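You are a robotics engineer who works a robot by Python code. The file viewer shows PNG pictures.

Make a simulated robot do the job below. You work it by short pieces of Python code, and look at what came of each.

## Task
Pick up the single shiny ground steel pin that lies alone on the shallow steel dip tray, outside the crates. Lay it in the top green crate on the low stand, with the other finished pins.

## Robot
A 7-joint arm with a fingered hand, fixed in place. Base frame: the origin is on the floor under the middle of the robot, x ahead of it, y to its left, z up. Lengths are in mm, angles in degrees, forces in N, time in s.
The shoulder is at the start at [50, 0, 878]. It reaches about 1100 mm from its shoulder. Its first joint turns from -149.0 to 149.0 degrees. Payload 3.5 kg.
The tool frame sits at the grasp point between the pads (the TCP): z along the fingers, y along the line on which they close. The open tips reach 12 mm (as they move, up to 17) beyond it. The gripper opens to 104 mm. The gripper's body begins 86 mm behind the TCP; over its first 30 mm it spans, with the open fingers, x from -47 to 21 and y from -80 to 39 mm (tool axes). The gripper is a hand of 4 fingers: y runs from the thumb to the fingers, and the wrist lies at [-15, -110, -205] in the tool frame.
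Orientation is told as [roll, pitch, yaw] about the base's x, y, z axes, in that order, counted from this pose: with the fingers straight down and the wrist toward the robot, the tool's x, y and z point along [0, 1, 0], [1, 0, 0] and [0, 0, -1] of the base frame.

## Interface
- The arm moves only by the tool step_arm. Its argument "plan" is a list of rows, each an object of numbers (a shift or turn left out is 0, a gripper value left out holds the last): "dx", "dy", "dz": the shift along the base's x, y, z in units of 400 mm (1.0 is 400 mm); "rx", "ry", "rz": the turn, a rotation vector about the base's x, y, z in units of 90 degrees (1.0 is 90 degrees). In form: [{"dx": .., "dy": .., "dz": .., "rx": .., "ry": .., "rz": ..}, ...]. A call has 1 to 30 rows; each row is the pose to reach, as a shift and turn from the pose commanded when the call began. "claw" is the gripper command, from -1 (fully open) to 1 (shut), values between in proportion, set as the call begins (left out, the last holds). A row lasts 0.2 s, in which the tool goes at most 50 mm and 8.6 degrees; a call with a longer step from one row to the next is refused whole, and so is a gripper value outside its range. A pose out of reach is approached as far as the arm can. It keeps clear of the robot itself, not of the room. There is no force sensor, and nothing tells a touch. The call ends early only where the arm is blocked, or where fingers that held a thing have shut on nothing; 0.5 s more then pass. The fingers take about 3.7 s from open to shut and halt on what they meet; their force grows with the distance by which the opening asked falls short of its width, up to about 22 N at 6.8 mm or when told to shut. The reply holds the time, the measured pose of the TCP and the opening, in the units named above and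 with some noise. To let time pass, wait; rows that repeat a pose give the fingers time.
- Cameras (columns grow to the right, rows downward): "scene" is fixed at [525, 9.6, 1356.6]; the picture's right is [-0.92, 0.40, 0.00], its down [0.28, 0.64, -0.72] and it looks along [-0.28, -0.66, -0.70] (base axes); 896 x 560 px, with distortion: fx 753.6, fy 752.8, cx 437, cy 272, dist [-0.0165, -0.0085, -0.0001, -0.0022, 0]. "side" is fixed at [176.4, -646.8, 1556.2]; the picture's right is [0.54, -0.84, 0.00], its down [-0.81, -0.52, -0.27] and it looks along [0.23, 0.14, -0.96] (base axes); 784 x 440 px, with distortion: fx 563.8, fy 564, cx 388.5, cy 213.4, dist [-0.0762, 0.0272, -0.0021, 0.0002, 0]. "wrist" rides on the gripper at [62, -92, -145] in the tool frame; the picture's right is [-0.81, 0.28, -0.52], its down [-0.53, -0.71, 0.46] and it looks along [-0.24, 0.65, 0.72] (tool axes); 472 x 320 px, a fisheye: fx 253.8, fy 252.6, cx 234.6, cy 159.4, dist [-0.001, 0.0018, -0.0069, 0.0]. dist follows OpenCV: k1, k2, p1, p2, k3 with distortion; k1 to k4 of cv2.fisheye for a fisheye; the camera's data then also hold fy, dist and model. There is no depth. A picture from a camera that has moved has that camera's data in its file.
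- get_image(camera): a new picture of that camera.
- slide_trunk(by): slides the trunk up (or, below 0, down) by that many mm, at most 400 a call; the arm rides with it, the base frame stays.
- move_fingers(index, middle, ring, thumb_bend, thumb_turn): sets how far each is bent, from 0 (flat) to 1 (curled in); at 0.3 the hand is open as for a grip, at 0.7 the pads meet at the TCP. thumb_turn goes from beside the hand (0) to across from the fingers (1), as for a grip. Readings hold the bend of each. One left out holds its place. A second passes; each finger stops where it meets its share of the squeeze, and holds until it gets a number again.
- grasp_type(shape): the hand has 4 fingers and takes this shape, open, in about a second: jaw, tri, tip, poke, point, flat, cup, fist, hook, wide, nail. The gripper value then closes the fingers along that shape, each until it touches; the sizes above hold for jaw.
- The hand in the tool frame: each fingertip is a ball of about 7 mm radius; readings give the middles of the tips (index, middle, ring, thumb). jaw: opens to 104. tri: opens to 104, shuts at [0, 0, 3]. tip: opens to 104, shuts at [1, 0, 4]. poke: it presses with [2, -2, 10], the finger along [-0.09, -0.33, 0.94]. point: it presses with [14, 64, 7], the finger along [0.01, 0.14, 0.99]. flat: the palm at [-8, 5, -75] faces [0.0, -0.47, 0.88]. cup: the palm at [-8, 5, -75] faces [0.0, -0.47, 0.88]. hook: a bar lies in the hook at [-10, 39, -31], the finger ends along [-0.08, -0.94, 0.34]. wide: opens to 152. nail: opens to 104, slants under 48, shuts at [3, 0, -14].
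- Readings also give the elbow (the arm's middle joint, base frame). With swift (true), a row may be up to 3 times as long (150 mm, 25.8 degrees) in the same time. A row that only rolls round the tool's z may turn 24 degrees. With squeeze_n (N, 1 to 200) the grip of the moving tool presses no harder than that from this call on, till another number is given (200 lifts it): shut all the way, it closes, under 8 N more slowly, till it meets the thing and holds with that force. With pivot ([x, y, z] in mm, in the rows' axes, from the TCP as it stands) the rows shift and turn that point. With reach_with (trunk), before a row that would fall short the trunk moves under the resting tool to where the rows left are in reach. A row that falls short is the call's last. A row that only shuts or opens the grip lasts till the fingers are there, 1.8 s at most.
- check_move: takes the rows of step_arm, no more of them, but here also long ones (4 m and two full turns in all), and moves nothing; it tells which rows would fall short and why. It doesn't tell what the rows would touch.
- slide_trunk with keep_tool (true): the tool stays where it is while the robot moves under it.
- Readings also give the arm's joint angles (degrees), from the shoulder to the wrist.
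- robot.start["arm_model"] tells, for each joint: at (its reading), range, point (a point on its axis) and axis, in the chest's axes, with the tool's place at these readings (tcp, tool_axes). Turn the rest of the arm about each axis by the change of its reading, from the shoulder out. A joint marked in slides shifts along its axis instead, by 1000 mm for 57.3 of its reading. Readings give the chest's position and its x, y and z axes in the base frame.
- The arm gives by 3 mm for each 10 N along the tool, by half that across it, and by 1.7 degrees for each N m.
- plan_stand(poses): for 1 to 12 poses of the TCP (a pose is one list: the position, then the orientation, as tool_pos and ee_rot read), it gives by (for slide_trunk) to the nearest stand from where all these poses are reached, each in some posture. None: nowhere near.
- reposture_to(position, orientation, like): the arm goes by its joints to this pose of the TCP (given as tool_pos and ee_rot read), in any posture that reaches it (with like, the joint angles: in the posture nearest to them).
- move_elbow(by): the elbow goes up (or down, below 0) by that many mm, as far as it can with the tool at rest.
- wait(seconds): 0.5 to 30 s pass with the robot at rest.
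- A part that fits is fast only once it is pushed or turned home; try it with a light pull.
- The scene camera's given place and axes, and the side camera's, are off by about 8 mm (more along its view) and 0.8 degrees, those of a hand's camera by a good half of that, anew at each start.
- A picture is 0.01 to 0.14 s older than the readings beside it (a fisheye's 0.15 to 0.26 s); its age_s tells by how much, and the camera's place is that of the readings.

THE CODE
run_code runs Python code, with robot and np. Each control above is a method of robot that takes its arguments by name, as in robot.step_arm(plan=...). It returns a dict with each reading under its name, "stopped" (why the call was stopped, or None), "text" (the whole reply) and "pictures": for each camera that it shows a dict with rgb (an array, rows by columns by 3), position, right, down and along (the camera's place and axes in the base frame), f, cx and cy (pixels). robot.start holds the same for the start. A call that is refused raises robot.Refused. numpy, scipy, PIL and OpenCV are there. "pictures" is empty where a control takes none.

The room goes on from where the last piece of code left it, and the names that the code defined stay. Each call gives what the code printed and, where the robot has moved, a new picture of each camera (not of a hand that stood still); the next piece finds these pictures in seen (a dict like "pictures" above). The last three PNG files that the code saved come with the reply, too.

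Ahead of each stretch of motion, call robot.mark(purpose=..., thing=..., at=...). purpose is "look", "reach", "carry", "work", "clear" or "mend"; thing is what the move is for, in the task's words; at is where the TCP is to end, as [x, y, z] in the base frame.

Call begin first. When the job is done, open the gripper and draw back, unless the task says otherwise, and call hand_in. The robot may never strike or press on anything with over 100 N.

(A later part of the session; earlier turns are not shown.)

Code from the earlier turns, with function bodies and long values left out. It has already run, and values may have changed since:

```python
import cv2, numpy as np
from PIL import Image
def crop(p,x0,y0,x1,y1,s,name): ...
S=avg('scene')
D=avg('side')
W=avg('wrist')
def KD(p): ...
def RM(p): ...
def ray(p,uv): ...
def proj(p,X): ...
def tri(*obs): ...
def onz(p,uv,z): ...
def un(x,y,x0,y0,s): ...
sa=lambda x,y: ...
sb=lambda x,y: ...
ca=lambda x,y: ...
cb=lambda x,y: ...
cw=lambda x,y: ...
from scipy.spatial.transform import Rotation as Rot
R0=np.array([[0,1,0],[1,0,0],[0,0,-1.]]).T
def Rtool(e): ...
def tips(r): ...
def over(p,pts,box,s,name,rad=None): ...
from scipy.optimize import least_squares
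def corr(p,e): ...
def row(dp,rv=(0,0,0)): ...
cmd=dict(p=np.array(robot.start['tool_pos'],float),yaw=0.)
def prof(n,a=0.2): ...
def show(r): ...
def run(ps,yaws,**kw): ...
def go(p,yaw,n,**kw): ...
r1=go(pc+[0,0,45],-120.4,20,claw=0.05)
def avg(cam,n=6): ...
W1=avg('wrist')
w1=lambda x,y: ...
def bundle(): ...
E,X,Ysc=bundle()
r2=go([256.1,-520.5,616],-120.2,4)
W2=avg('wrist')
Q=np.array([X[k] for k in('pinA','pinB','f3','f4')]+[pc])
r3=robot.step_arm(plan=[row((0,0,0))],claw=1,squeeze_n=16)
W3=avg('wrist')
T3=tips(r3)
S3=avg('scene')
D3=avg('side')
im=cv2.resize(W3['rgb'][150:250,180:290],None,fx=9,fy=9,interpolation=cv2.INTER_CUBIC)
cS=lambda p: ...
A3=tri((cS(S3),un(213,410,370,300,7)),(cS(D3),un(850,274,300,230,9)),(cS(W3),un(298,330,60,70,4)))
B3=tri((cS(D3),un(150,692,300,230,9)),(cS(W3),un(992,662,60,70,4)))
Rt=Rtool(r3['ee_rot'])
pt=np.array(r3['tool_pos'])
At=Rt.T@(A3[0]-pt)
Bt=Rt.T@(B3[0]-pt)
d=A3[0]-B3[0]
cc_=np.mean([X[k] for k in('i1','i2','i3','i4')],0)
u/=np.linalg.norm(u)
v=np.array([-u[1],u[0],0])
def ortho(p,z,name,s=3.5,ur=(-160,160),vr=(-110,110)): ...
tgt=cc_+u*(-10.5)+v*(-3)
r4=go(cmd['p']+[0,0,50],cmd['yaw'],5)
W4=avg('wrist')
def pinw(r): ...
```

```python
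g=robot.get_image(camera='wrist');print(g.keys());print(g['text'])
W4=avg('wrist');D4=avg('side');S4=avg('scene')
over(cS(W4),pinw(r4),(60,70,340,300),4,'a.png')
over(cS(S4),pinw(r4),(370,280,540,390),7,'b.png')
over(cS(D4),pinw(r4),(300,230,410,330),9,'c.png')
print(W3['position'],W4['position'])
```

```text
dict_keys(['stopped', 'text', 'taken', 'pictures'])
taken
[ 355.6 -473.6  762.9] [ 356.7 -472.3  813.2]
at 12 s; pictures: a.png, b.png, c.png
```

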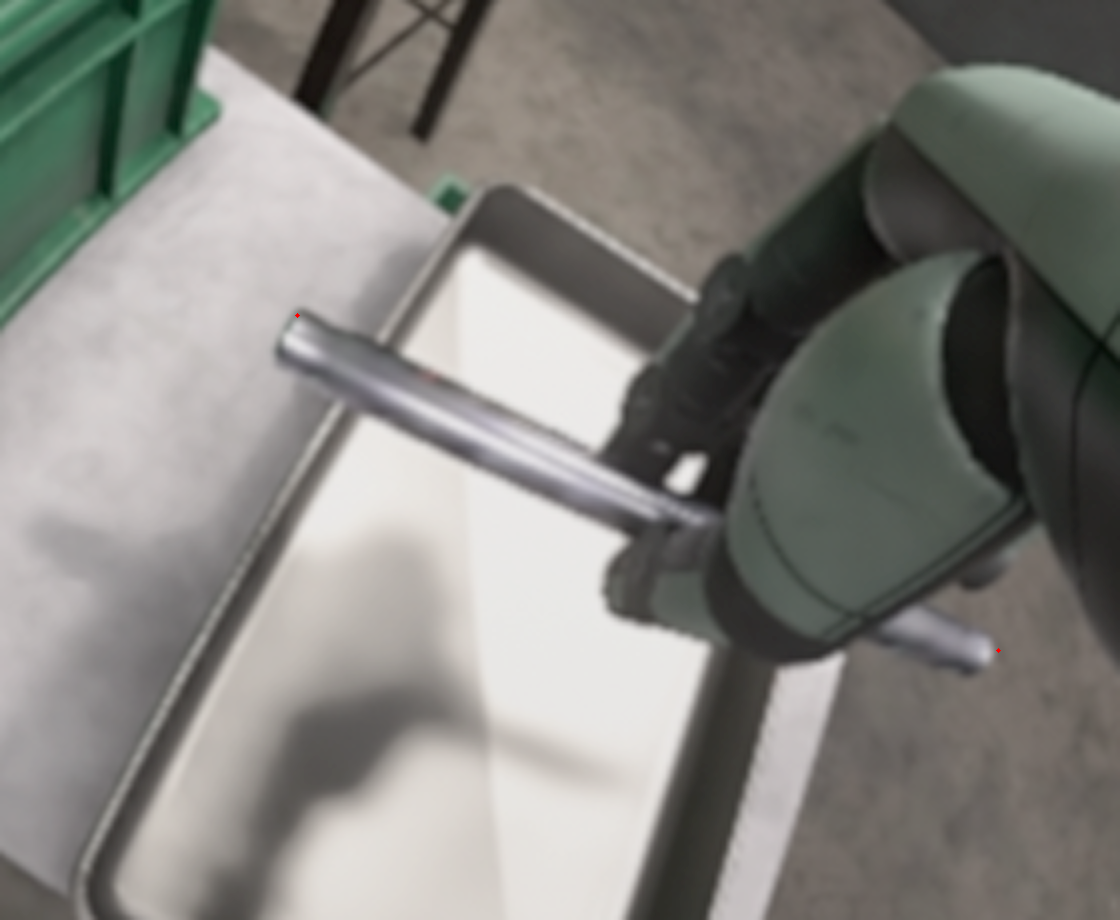

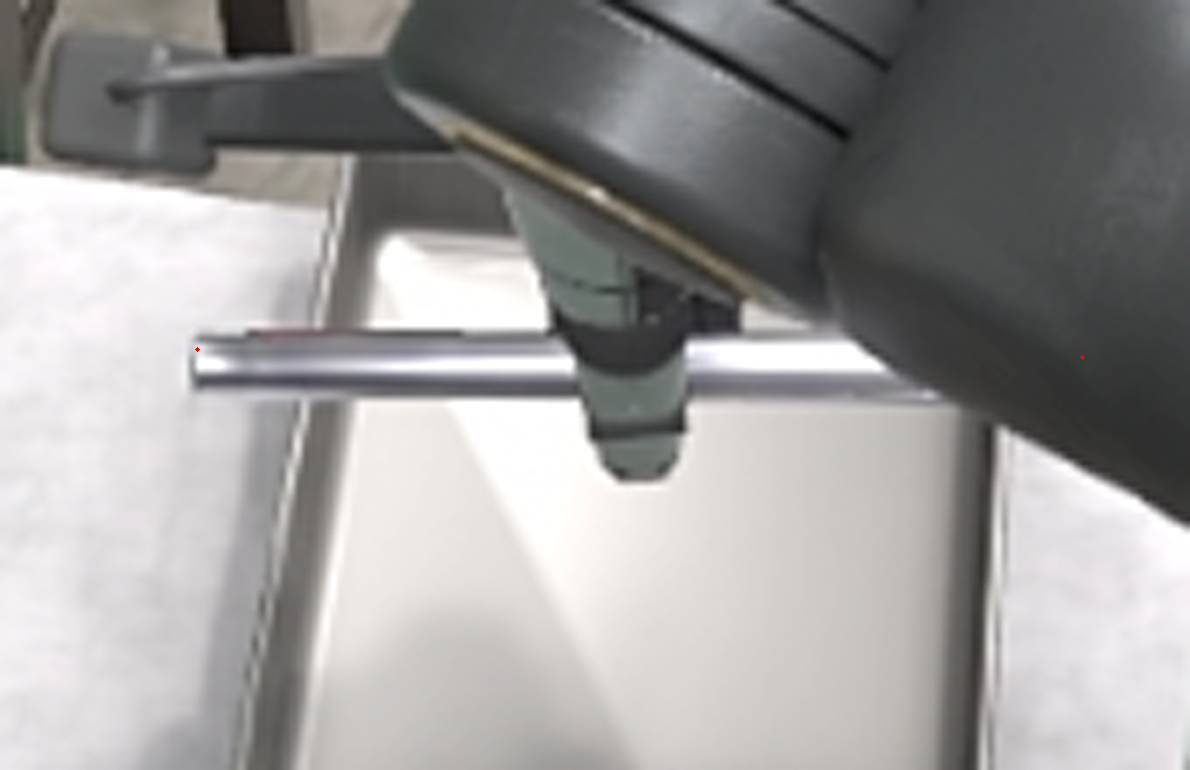

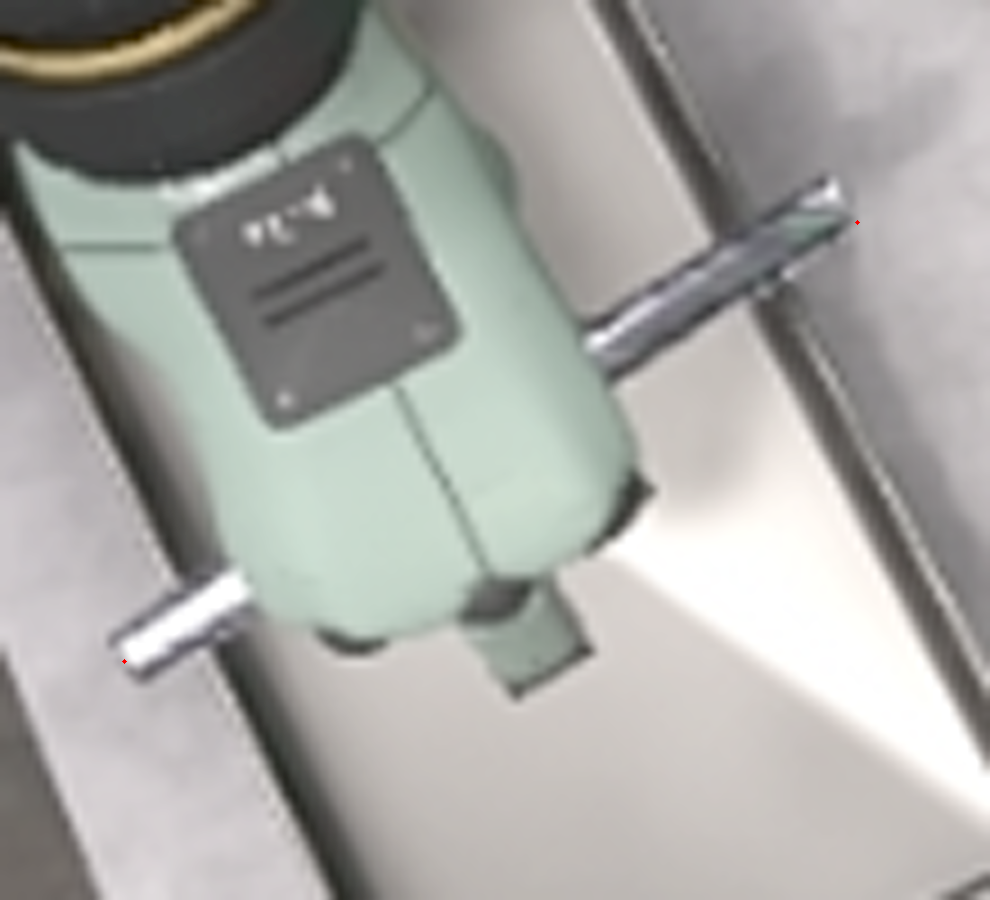

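```python
# tool pose from the wrist camera's reported pose
camt=np.mean([Rtool(r['ee_rot']).T@(w['position']-np.array(r['tool_pos'])) for r,w in((robot.start,W),(r1,W1),(r2,W2),(r3,W3))],0)
Rc=Rot.from_matrix([RM(w)@Rtool(r['ee_rot']) for r,w in((robot.start,W),(r1,W1),(r2,W2),(r3,W3))]).mean().as_matrix()
def toolpose(w):
    R=RM(w).T@Rc;return w['position']-R@camt,R
pt,Rt=toolpose(W4);print(pt,Rot.from_matrix(Rt@R0.T).as_euler('xyz',degrees=True))
A4=tri((cS(S4),un(193,362,370,280,7)),(cS(D4),un(841,194,300,230,9)),(cS(W4),un(288,336,60,70,4)))
B4=tri((cS(D4),un(123,661,300,230,9)),(cS(W4),un(987,658,60,70,4)))
print(A4,B4)
At=Rt.T@(A4[0]-pt);Bt=Rt.T@(B4[0]-pt);print(At,Bt);d=A4[0]-B4[0];hd=np.degrees(np.arctan2(d[1],d[0]));print(hd)
yawT=cmd['yaw']+(56.6-hd);print(yawT)
from scipy.interpolate import BSpline
p0=cmd['p'].copy();pe=tgt.copy();pe[2]=800
ctrl=np.array([p0,p0+[0,0,90],[*(p0+(pe-p0)*.1)[:2],835],[*(p0+(pe-p0)*.55)[:2],845],[*(p0+(pe-p0)*.97)[:2],835],pe])
sp=BSpline([0,0,0,0,1/3,2/3,1,1,1,1],ctrl,3)(np.linspace(0,1,400));L=np.r_[0,np.cumsum(np.linalg.norm(np.diff(sp,axis=0),axis=1))]
s=prof(22,.25);path=np.array([np.interp(s*L[-1],L,sp[:,i]) for i in range(3)]).T
yaws=cmd['yaw']+(yawT-cmd['yaw'])*np.r_[prof(19,.25),1,1,1]
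for p,y in zip(path,yaws):
    e=p+np.array([At,Bt])@Rtool([0,0,y]).T
    print(p.round(0),round(y),((e-cc_)@u).round(0),((e-cc_)@v).round(0))
print(robot.check_move(plan=[row(p-cmd['p'],(0,0,y-cmd['yaw'])) for p,y in zip(path,yaws)])['text'])
```

```text
[ 257.91080882 -519.07546468  666.99054019] [ 1.67029309e-01  1.17013478e-01 -1.20480526e+02]
(array([ 327.3, -548.8,  670.4]), [0.5, 0.1, 0.6]) (array([ 190.7, -489.1,  669.8]), [0.1, 0.1])
[74.88484225 -9.58552854 -3.17150874] [-73.11673454   8.25175948  -3.03918286]
-23.607370518559446
-39.99262948144056
[ 256. -521.  668.] -120 [-224. -370.] [  2. -26.]
[ 256. -521.  675.] -118 [-224. -370.] [  4. -28.]
[ 256. -521.  687.] -115 [-225. -368.] [  8. -32.]
[ 257. -521.  703.] -111 [-226. -366.] [ 13. -37.]
[ 258. -522.  724.] -105 [-227. -362.] [ 20. -43.]
[ 262. -524.  750.] -100 [-226. -355.] [ 27. -49.]
[ 267. -527.  775.] -94 [-224. -344.] [ 33. -55.]
[ 277. -533.  798.] -89 [-217. -328.] [ 39. -60.]
[ 292. -543.  816.] -83 [-205. -306.] [ 45. -65.]
[ 311. -554.  829.] -77 [-188. -278.] [ 50. -69.]
[ 332. -567.  836.] -72 [-170. -247.] [ 55. -72.]
[ 354. -581.  839.] -66 [-151. -215.] [ 60. -75.]
[ 376. -594.  841.] -60 [-132. -183.] [ 63. -77.]
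[ 398. -607.  841.] -55 [-113. -151.] [ 66. -78.]
[ 420. -621.  840.] -49 [ -94. -118.] [ 68. -79.]
[ 441. -634.  838.] -45 [-74. -87.] [ 70. -79.]
[ 463. -647.  833.] -42 [-53. -58.] [ 71. -78.]
[ 480. -658.  826.] -41 [-35. -36.] [ 72. -77.]
[ 492. -665.  818.] -40 [-22. -22.] [ 72. -77.]
[ 498. -669.  809.] -40 [-15. -14.] [ 72. -77.]
[ 500. -670.  802.] -40 [-12. -11.] [ 72. -77.]
[ 501. -671.  800.] -40 [-11. -11.] [ 72. -77.]
every row is in reach
fingertips at the last pose, as now bent (base frame): [[513.0, -666.0, 797.0], [502.0, -683.0, 797.0], [482.0, -687.0, 867.0], [493.0, -663.0, 798.0]]
at 12 s; pictures: scene, wrist, side
```

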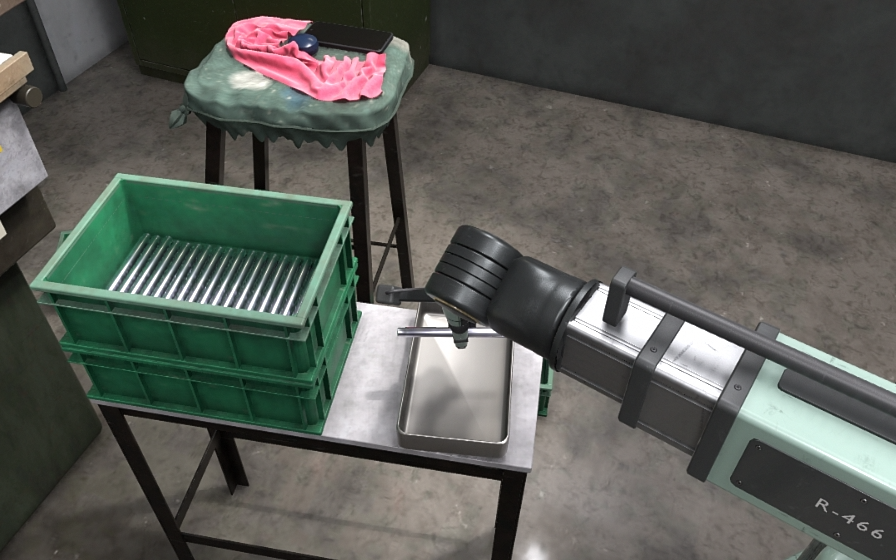

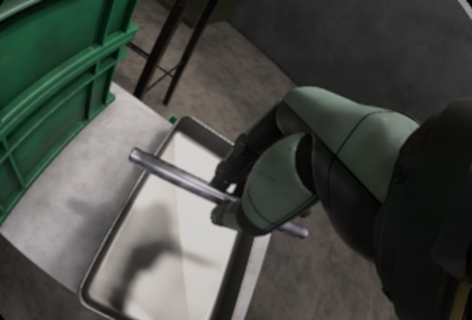

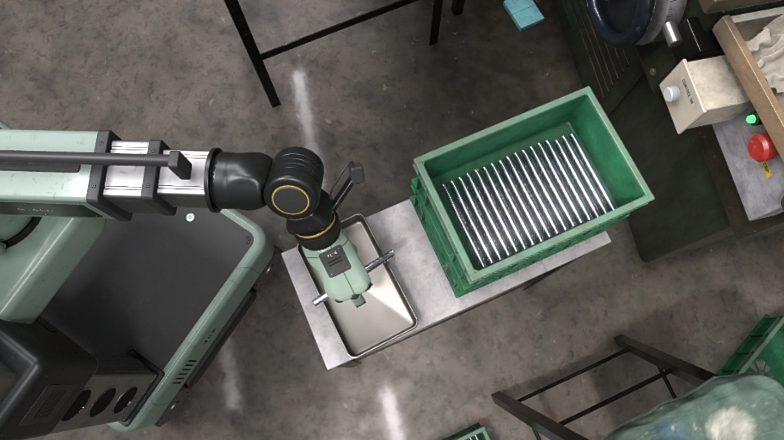

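```python
robot.mark(purpose='carry',thing='the steel pin, to the top green crate',at=tgt.round(0).tolist())
r5=run(list(path),list(yaws))
W5=avg('wrist');D5=avg('side');S5=avg('scene')
pt,Rt=toolpose(W5);print(pt,Rot.from_matrix(Rt@R0.T).as_euler('xyz',degrees=True))
PW=pt+np.array([At,Bt])@Rt.T;SC=pt+Ysc@Rt.T
Q=np.array([X[k] for k in('i1','i2','i3','r1','r2','p4','p8','p12','p15')])
over(cS(W5),np.r_[PW,Q],(0,0,380,320),3,'a.png')
over(cS(S5),np.r_[PW,SC],(130,100,340,320),5,'b.png')
over(cS(D5),np.r_[PW,SC],(440,110,610,260),6,'c.png')
```

```text
{'stopped': None, 'time_s': 17.4, 'tool_pos': [501.6, -669.7, 801.2], 'ee_rot': [0.0, 0.0, -40.2], 'opening': 0.1, 'bend': [0.71, 0.73, 1.0, 0.69, 1.0], 'fingertips': [[7.9, 3.5, 4.3], [-9.9, 0.6, -0.1], [-24.9, -4.3, -66.3], [0.0, -4.1, 1.4]], 'joint angles': [59.6, 100.3, 9.1, 9.1, 12.6, -65.5, -21.0], 'elbow': [358.5, -525.2, 987.7], 'chest position': [0.5, -0.6, 878.0]}
[ 500.55001127 -669.70896867  800.90194798] [ -0.09500992   0.10000417 -40.19458443]
at 17 s; pictures: scene, wrist, side, a.png, b.png, c.png
```

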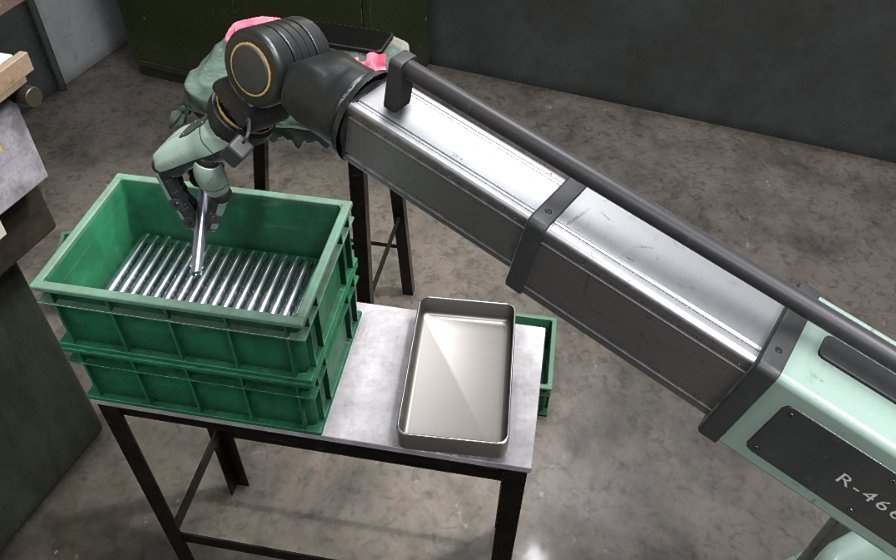

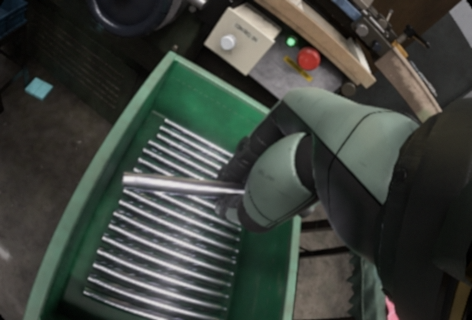

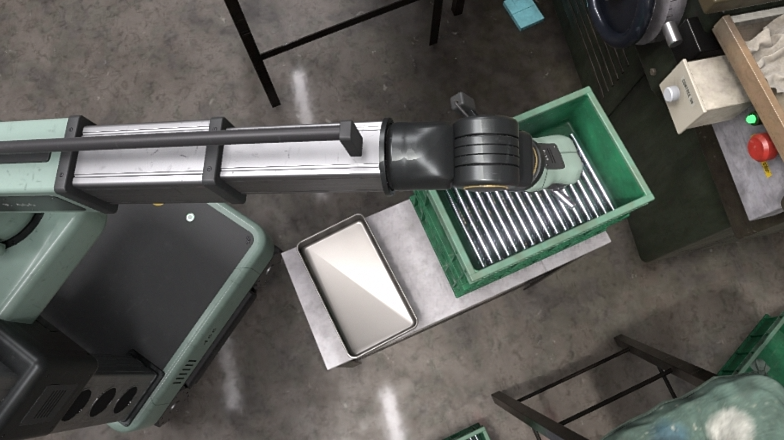

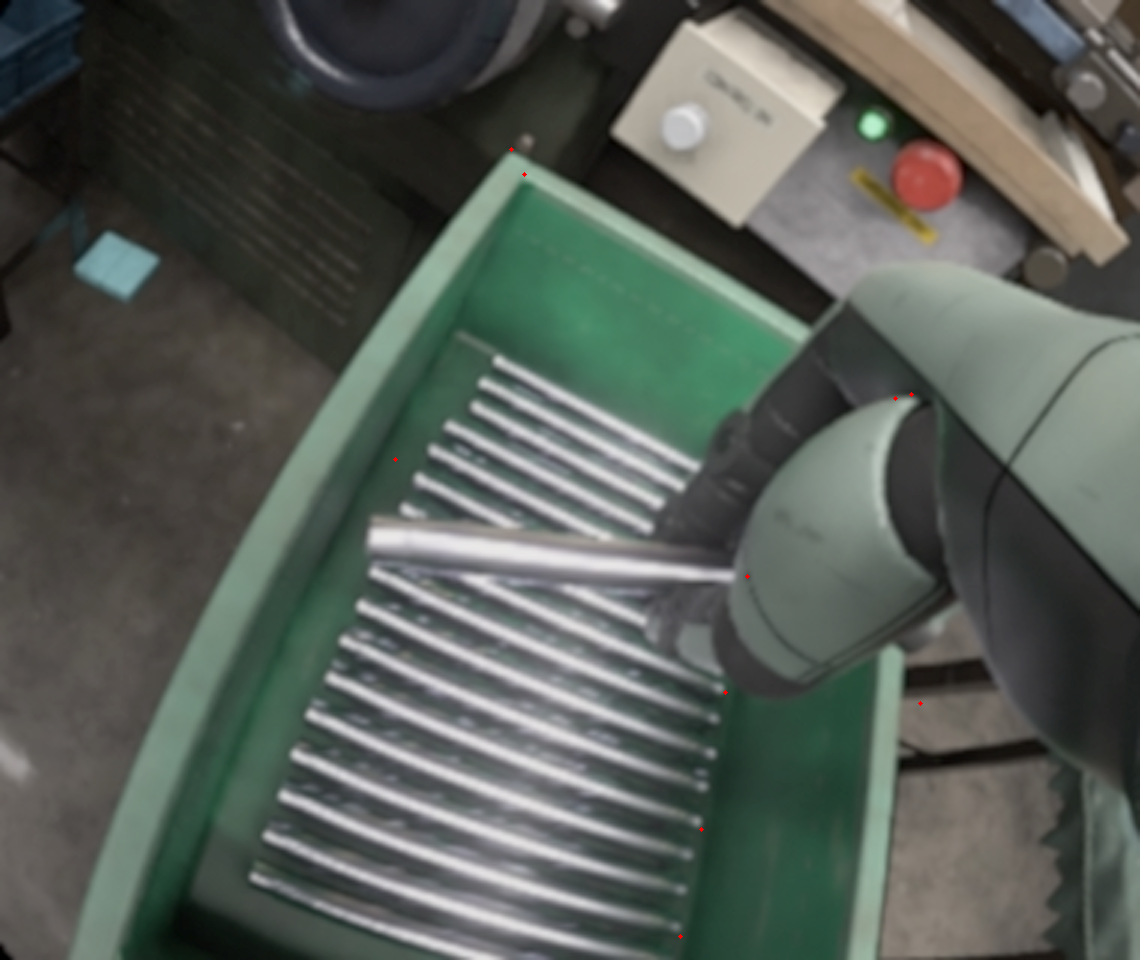

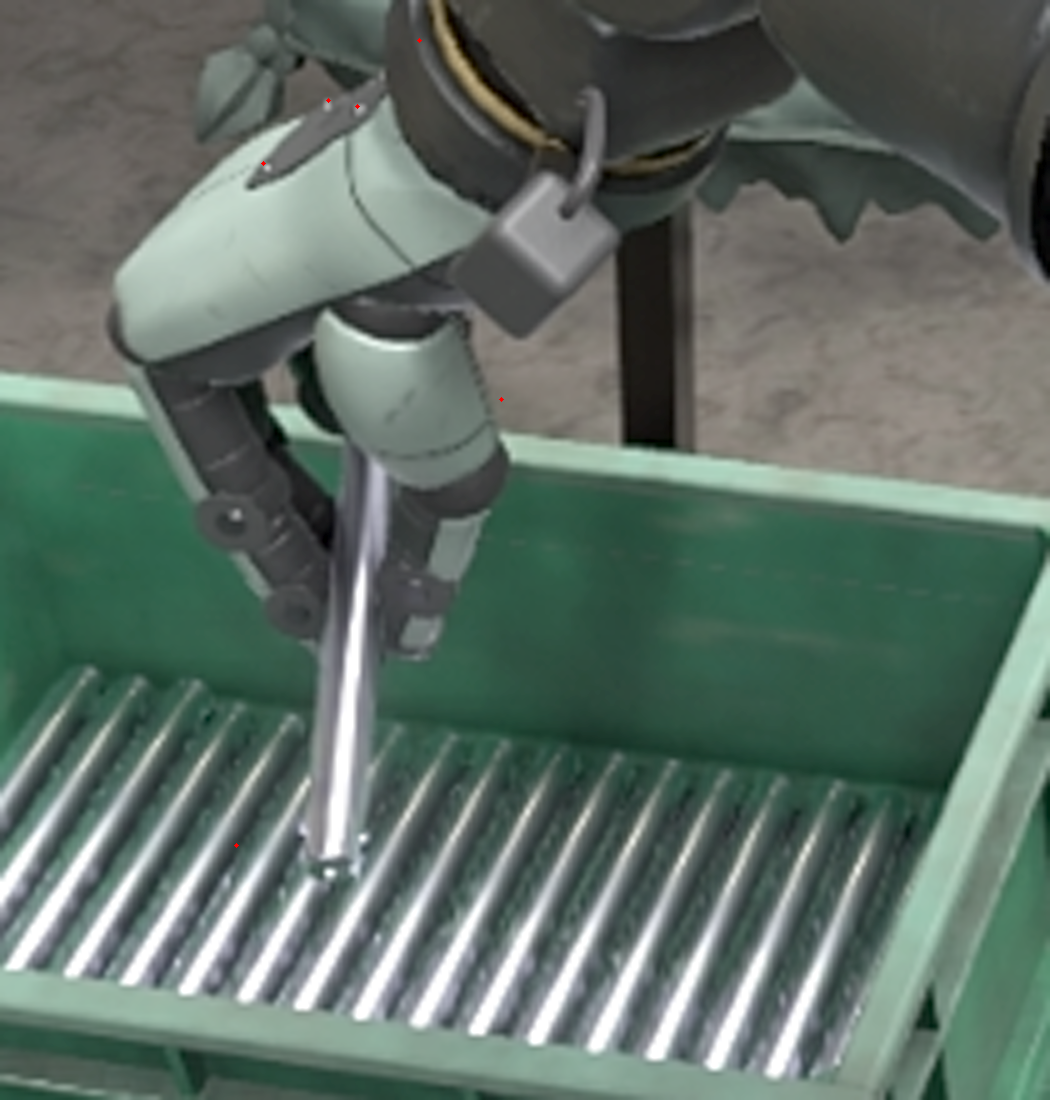

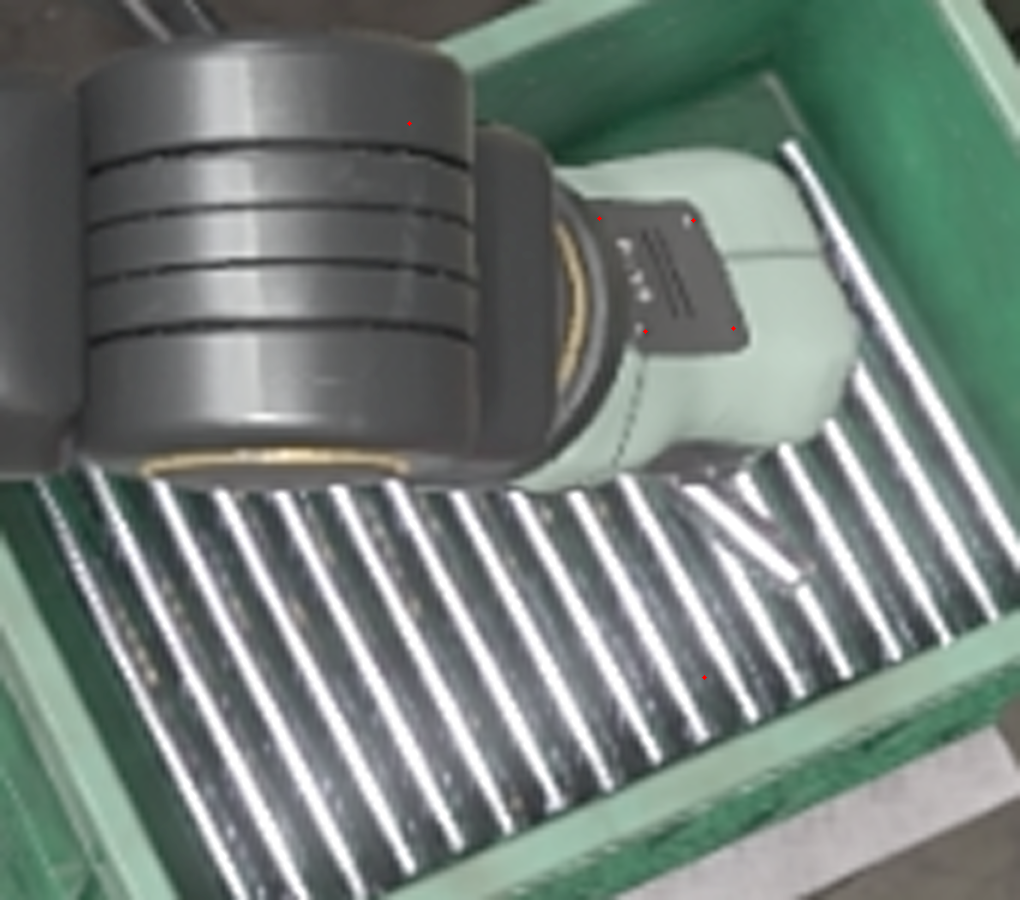

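```python
def fitpin(ends,lines,A0,B0,L=148.5):
    def res(x):
        A,B=x[:3],x[3:];r=[(np.linalg.norm(A-B)-L)/.7]
        for k,p,uv in ends: r+=list(proj(p,A if k=='A' else B)[0]-uv)
        for p,uv in lines:
            o,w=ray(p,uv);n=np.cross(w,A-B);r.append(n@(A-o)/np.linalg.norm(n))
        return r
    o=least_squares(res,np.r_[A0,B0]);print(np.round(o.fun,1));return o.x[:3],o.x[3:]
w,s_,d_=cS(W5),cS(S5),cS(D5)
A5,B5=fitpin([('A',w,un(369,539,0,0,3)),('A',s_,un(331,868,130,100,5)),('B',d_,un(803,580,440,110,6))],
  [(w,un(550,560,0,0,3)),(w,un(700,570,0,0,3)),(s_,un(345,700,130,100,5)),(s_,un(364,500,130,100,5)),(d_,un(700,491,440,110,6))],*PW)
print(A5,B5);d=A5-B5;hd=np.degrees(np.arctan2(d[1],d[0]));print('heading',hd,'tilt',np.degrees(np.arcsin(d[2]/148.5)))
At=Rt.T@(A5-pt);Bt=Rt.T@(B5-pt);print(At,Bt,(At+Bt)/2)
W5b=avg('wrist');S5b=avg('scene')
print(np.abs(W5b['rgb'].astype(int)-W5['rgb'])[160:200,115:245].mean())
im=cv2.resize(W5b['rgb'][130:260,180:330],None,fx=7,fy=7,interpolation=cv2.INTER_CUBIC);Image.fromarray((255*(im/255.)**0.5).astype(np.uint8)).save('a.png')
im=cv2.resize(S5b['rgb'][150:290,145:250],None,fx=7,fy=7,interpolation=cv2.INTER_CUBIC);Image.fromarray((255*(im/255.)**0.55).astype(np.uint8)).save('b.png')
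ortho(w,690,'c.png');
```

```text
[ 0.1 -0.2  0.4 -1.  -0.4 -0.1 -0.1 -0.2 -1.2  0.3 -0.   0.7]
[ 525.88857272 -599.04872991  798.67756584] [ 479.17489906 -735.10714221  835.6771722 ]
heading 71.05083779094751 tilt -14.427550483284701
[ 70.33197382 -26.24440098   2.15557539] [-63.80992636  25.81785063 -34.71347648] [  3.26102373  -0.21327518 -16.27895055]
0.37608974358974356
at 17 s; pictures: a.png, b.png, c.png
```

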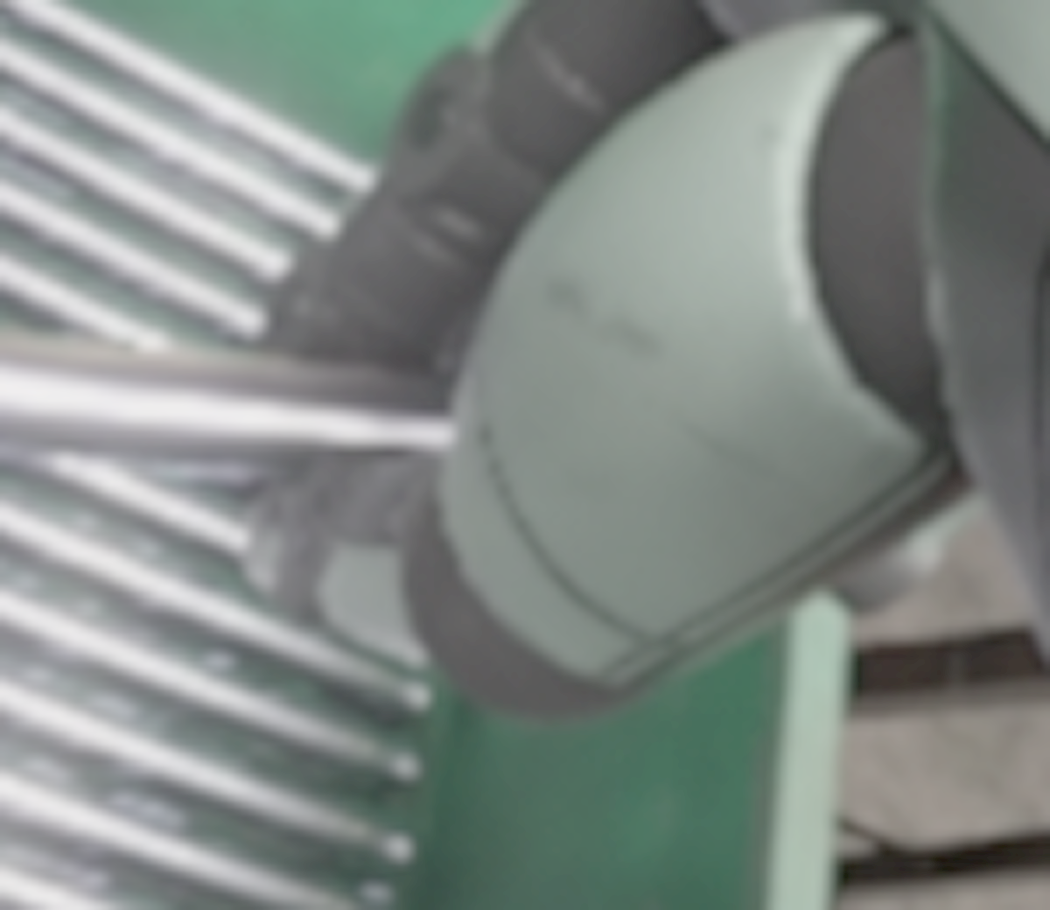

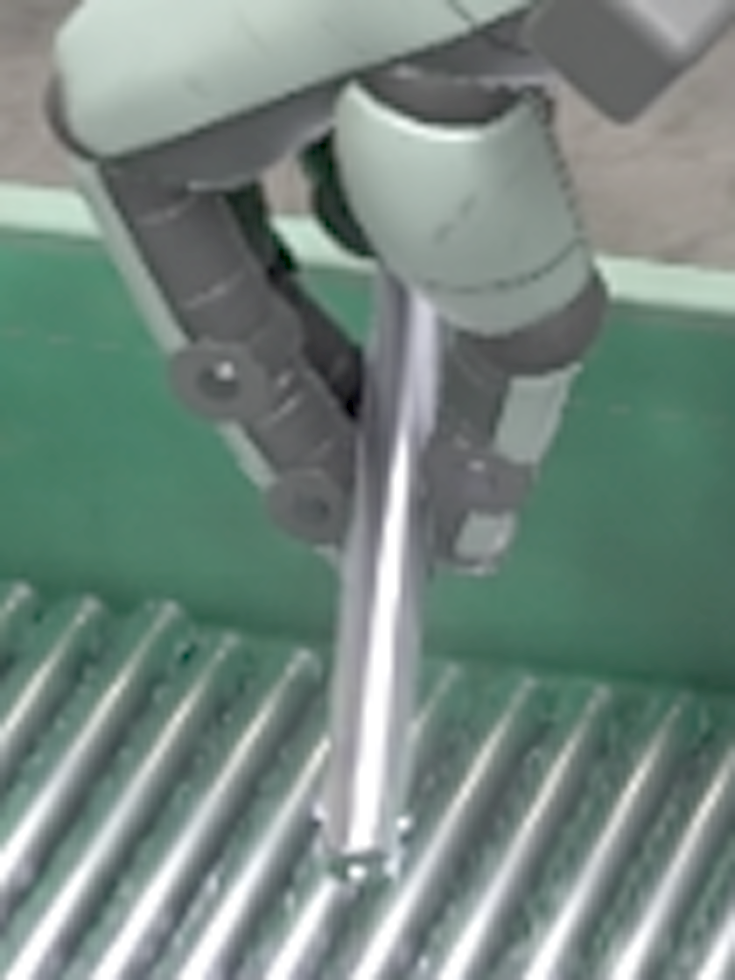

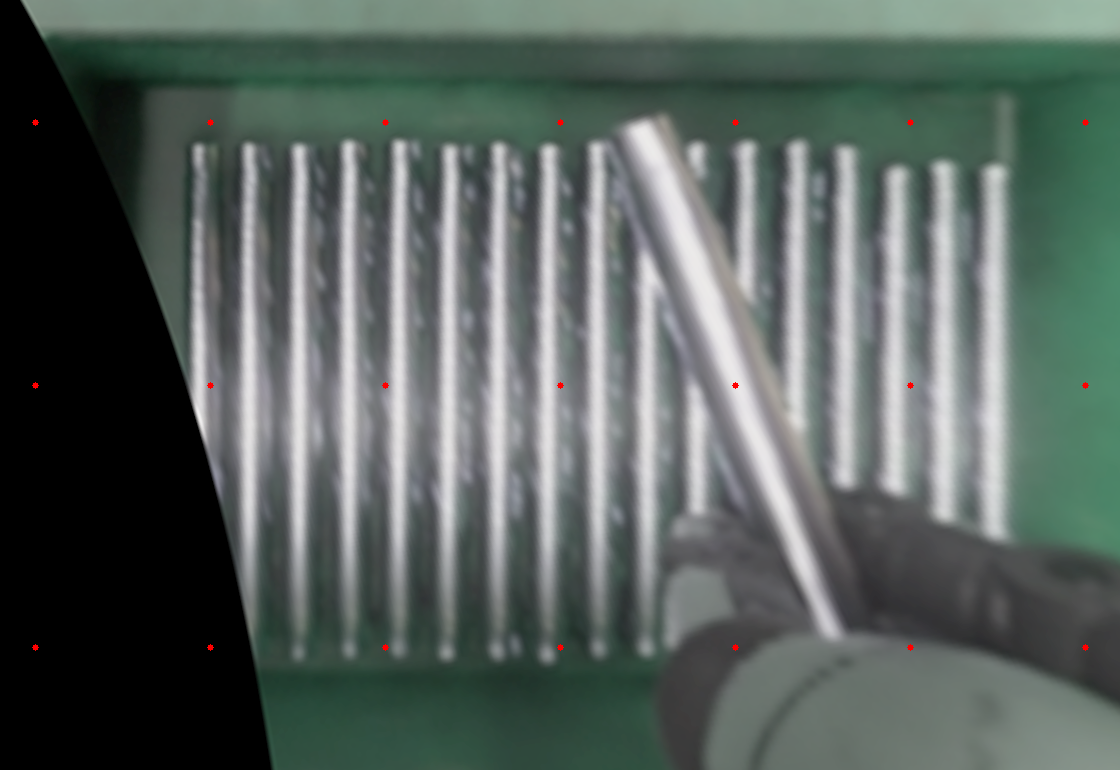

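```python
sh=onz(cS(S),un(45,510,380,280,5),574);l=X['pinA']-sh;thl=np.degrees(np.arctan2(l@u,l[2]));print('light',l,thl)
ug=-3.2-0.06*thl-7.23;print('groove u',ug)
cmd['R']=Rot.from_euler('z',cmd['yaw'],degrees=True)
def go6(p,R,n,**kw):
    s=prof(n,.3) if n>2 else np.arange(1,n+1)/n;rv=(R*cmd['R'].inv()).as_rotvec(degrees=True);dp=np.array(p,float)-cmd['p']
    r=robot.step_arm(plan=[row(dp*k,rv*k) for k in s],**kw);cmd['p']=np.array(p,float);cmd['R']=R;show(r);return r
def uvz(P): P=np.atleast_2d(P);return np.c_[(P-cc_)@u,(P-cc_)@v,P[:,2]].round(1)
dR=Rot.from_rotvec(-3*u,degrees=True)*Rot.from_euler('z',56.6-hd,degrees=True)
Rn=dR.as_matrix()@Rt;a=Rn@At
pn=cc_+u*(ug+1.0-a@u)+v*(68-a@v);pn[2]=718
print(uvz(pn+np.array([At,Bt])@Rn.T),uvz(pn+np.array(r5['fingertips'])@Rn.T))
off=pt-cmd['p'];print(off)
robot.mark(purpose='carry',thing='the steel pin, onto the finished pins in the top green crate',at=[round(pn[0]),round(pn[1]),706])
r6=go6(pn-off,dR*cmd['R'],9)
W6=avg('wrist');D6=avg('side');S6=avg('scene')
pt,Rt=toolpose(W6);print(pt,Rot.from_matrix(Rt@R0.T).as_euler('xyz',degrees=True))
PW=pt+np.array([At,Bt])@Rt.T;SC=pt+Ysc@Rt.T;print(uvz(PW))
G=np.array([[*(cc_+u*ug+v*k)[:2],686] for k in(69,50,25,0)])
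over(cS(W6),np.r_[PW,G],(30,60,330,320),4,'a.png')
over(cS(S6),np.r_[PW,SC],(130,130,340,340),5,'b.png')
over(cS(D6),np.r_[PW,SC],(430,110,600,260),6,'c.png')
```

```text
light [-19.03912104  -3.93253267  42.25001424] -17.995364281760132
groove u -9.350278143094393
[[ -8.4  68.  711.8]
 [ -8.3 -73.7 756.3]] [[ -3.2  -1.  713.4]
 [-12.4 -16.3 718.6]
 [-22.2 -24.9 785.4]
 [-13.2  -5.4 716.5]]
[-0.44860229  1.0540507   0.90194798]
{'stopped': None, 'time_s': 19.7, 'tool_pos': [501.3, -675.1, 717.7], 'ee_rot': [-2.7, -1.1, -54.3], 'opening': 0.2, 'bend': [0.71, 0.73, 1.0, 0.69, 1.0], 'fingertips': [[7.9, 3.5, 4.3], [-10.1, 0.1, 0.0], [-24.9, -4.3, -66.3], [0.0, -4.1, 1.4]], 'joint angles': [57.0, 93.6, 8.5, 8.5, -0.6, -55.4, -3.4], 'elbow': [373.6, -496.4, 915.0], 'chest position': [0.5, -0.6, 878.0]}
[ 500.51287432 -673.22930514  718.24506815] [ -2.76796447  -1.1429097  -54.2522232 ]
[[ -9.   69.5 712.2]
 [ -8.2 -72.2 756.5]]
at 20 s; pictures: scene, wrist, side, a.png, b.png, c.png
```

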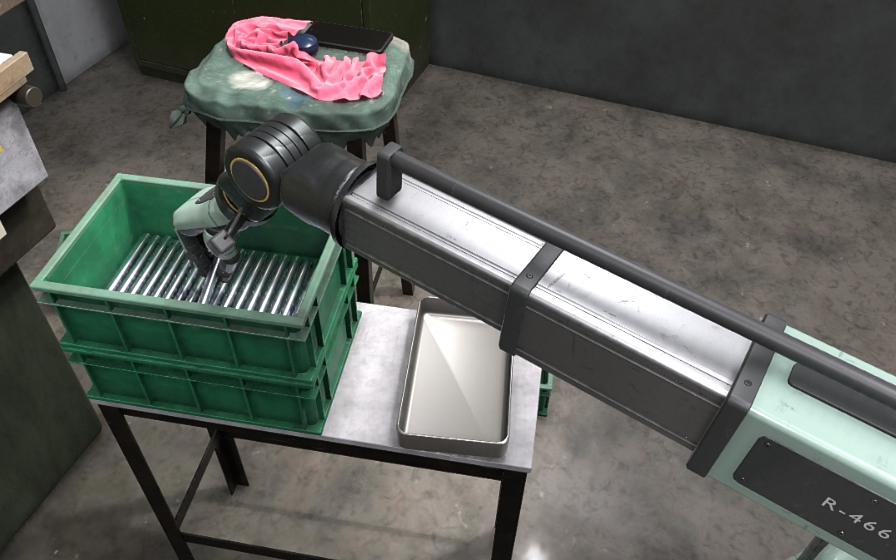

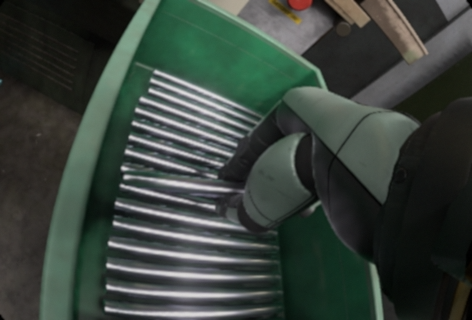

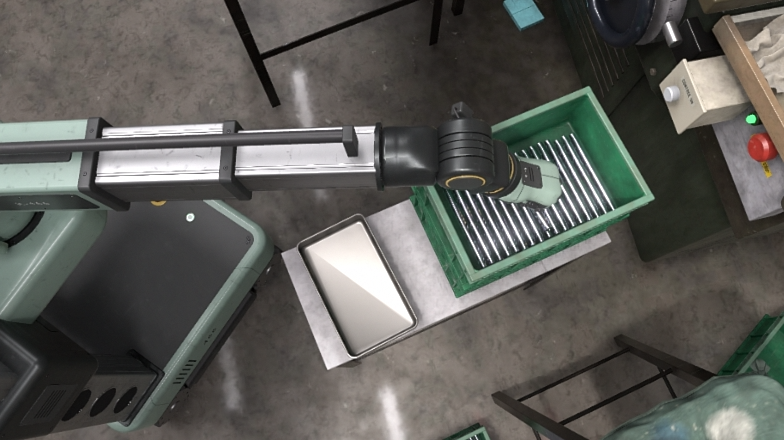

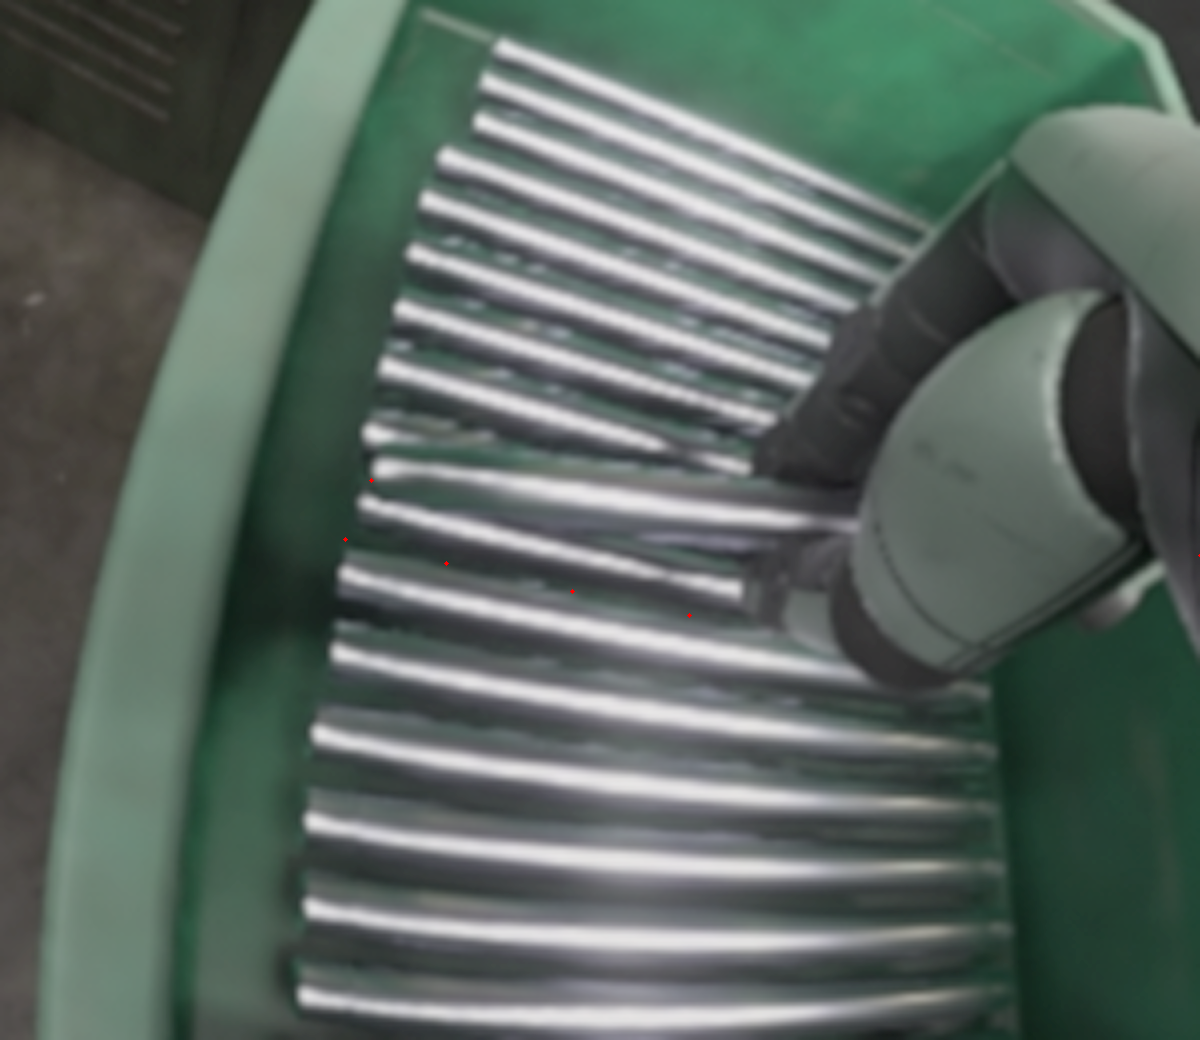

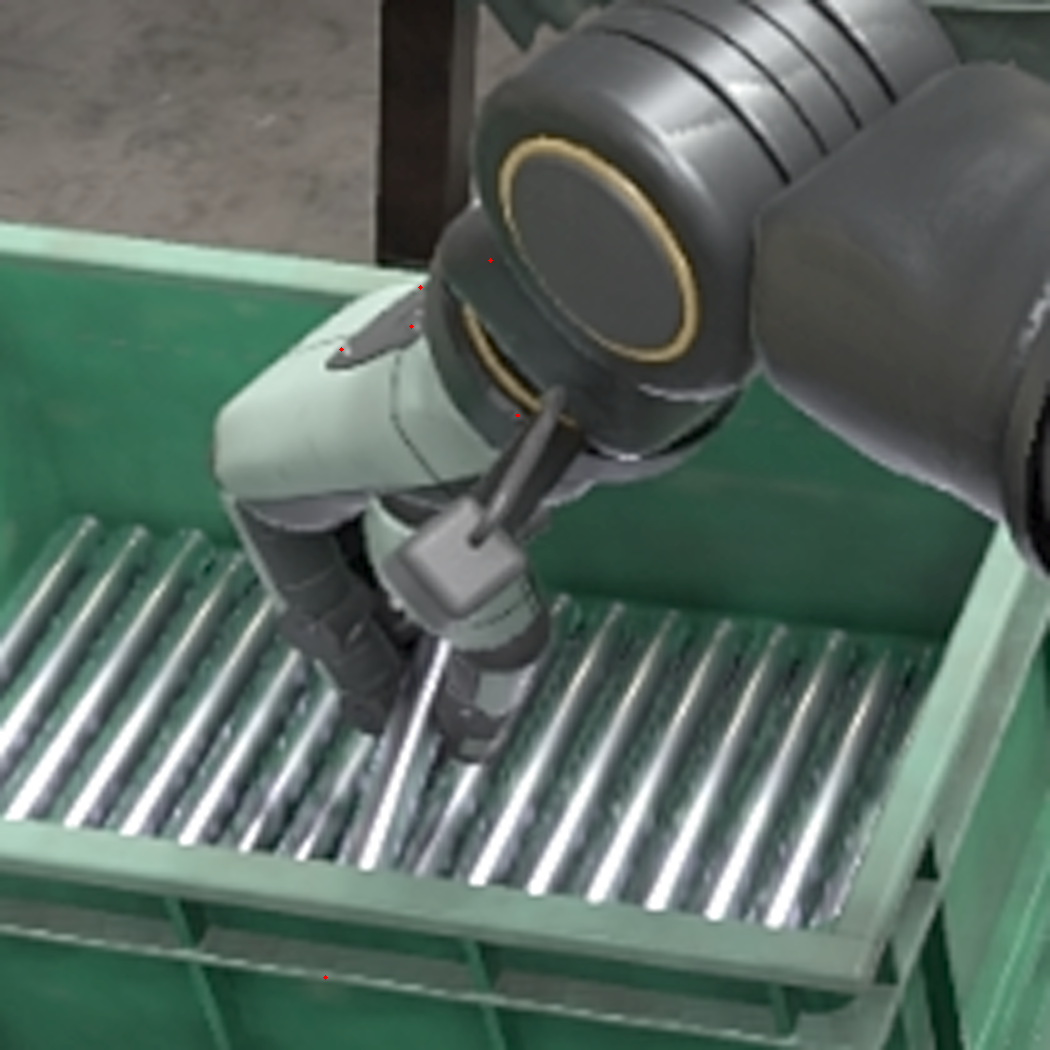

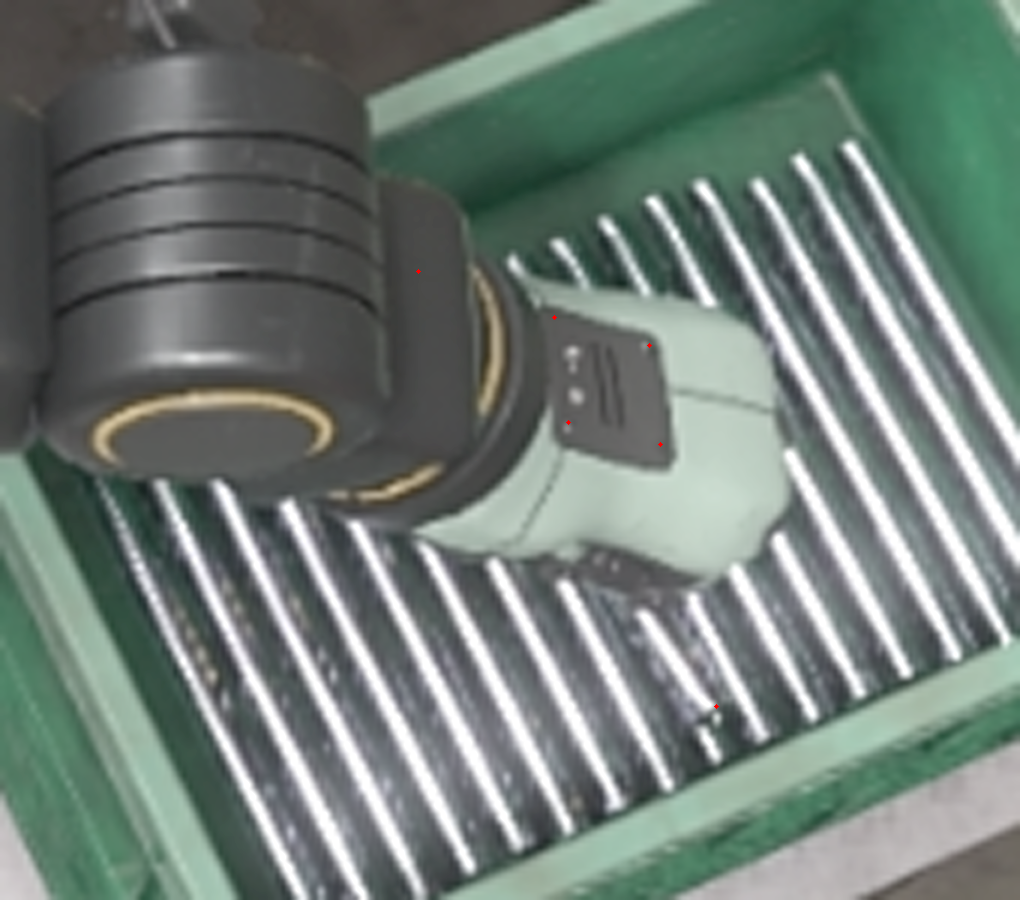

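```python
a5=[(449,426),(433,450),(418,478),(373,571),(360,604),(344,639),(330,677),(309,714),(295,753),(282,795),(266,834)]
a6=[(440,155),(423,199),(410,252),(366,433),(361,503),(342,574),(333,652),(315,733),(307,821),(306,907),(300,995)]
ad=[(607,282),(575,292),(543,306),(449,346),(419,363),(387,373),(355,389),(322,399),(289,412),(256,430),(224,445)]
for a,b,c in zip(a5,a6,ad):
    P_,e=tri((cS(W5),un(*a,0,0,3)),(cS(W6),un(*b,30,60,4)),(cS(D),un(*c,395,70,4)));print(uvz(P_),e)
for a,b in [((714,718),(990,693)),((711,753),(996,750)),((703,786),(998,807)),((697,822),(1002,866)),((689,854),(1008,929)),((683,889),(1008,990))]:
    print(uvz(onz(cS(W5),un(*a,0,0,3),690)),uvz(onz(cS(W6),un(*b,30,60,4),690)))
w,s_,d_=cS(W6),cS(S6),cS(D6)
A6,B6=fitpin([('A',w,un(372,470,30,60,4)),('B',d_,un(714,716,430,110,6))],
  [(w,un(600,495,30,60,4)),(w,un(800,512,30,60,4)),(s_,un(368,860,130,130,5)),(s_,un(415,715,130,130,5))],*PW)
print(uvz(np.array([A6,B6])))
```

```text
[[ 82.2  67.3 688.4]] [1.0, 0.7, 0.3]
[[ 67.6  68.6 689.4]] [0.9, 0.6, 0.3]
[[ 52.7  68.5 689.8]] [0.7, 0.5, 0.4]
[[ 10.1  68.8 689.4]] [0.8, 0.6, 1.0]
[[ -3.6  67.5 688.6]] [1.1, 0.6, 1.6]
[[-17.6  68.4 688.8]] [1.0, 0.8, 1.6]
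[[-31.4  67.9 686.4]] [1.0, 1.2, 2.1]
[[-45.7  69.4 685.6]] [0.6, 1.3, 1.8]
[[-60.4  69.3 685.9]] [1.1, 1.1, 2.0]
[[-74.7  68.4 682. ]] [0.9, 1.5, 2.4]
[[-89.3  68.6 679.7]] [0.9, 1.2, 1.9]
[[ 10.9 -75.4 690. ]] [[-17.6 -76.8 690. ]]
[[ -3.8 -77.1 690. ]] [[-31.5 -77.  690. ]]
[[-18.1 -76.3 690. ]] [[-45.2 -76.1 690. ]]
[[-32.9 -76.8 690. ]] [[-59.  -75.9 690. ]]
[[-46.1 -76.  690. ]] [[-73.7 -76.3 690. ]]
[[-60.  -76.5 690. ]] [[-87.7 -75.  690. ]]
[ 0.2  0.1  0.1  0.3 -0.7 -0.7 -1.6  1.6  0.6]
[[-22.5  73.8 744.4]
 [ -9.2 -73.7 757.4]]
at 20 s; pictures: none, as the robot has not moved
```

```python
dR=Rot.from_rotvec(-3*u,degrees=True)
pn=cmd['p']+np.array([0,0,-14.2])-0.5*v
robot.mark(purpose='carry',thing='the steel pin, onto the finished pins in the top green crate',at=pn.round(0).tolist())
r7=go6(pn,dR*cmd['R'],4)
W7=avg('wrist');D7=avg('side');S7=avg('scene')
pt,Rt=toolpose(W7);print(pt,Rot.from_matrix(Rt@R0.T).as_euler('xyz',degrees=True))
PW=pt+np.array([At,Bt])@Rt.T;SC=pt+Ysc@Rt.T;print(uvz(PW),uvz(pt+np.array(r7['fingertips'])@Rt.T))
over(cS(W7),np.r_[PW,G],(30,60,330,320),4,'a.png')
over(cS(S7),np.r_[PW,SC],(130,130,340,340),5,'b.png')
over(cS(D7),np.r_[PW,SC],(430,110,600,260),6,'c.png')
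```

```text
{'stopped': None, 'time_s': 20.9, 'tool_pos': [499.3, -676.2, 705.2], 'ee_rot': [-5.4, -2.2, -54.2], 'opening': 0.0, 'bend': [0.7, 0.73, 1.0, 0.71, 1.0], 'fingertips': [[11.3, 3.1, 3.8], [-10.3, 0.7, 0.0], [-24.9, -4.3, -66.3], [0.0, -4.1, 1.4]], 'joint angles': [56.3, 92.4, 8.4, 8.4, -3.7, -53.2, -2.7], 'elbow': [378.9, -495.8, 906.2], 'chest position': [0.4, -0.6, 878.0]}
[ 498.85449028 -674.81648592  705.23386458] [ -5.43044511  -2.07441388 -54.20634593]
[[ -9.5  66.9 695.5]
 [ -8.7 -72.5 746.7]] [[ -3.1   1.5 700.5]
 [-13.1 -17.4 706.2]
 [-23.  -22.5 773.4]
 [-13.9  -6.3 703.7]]
at 21 s; pictures: scene, wrist, side, a.png, b.png, c.png
```

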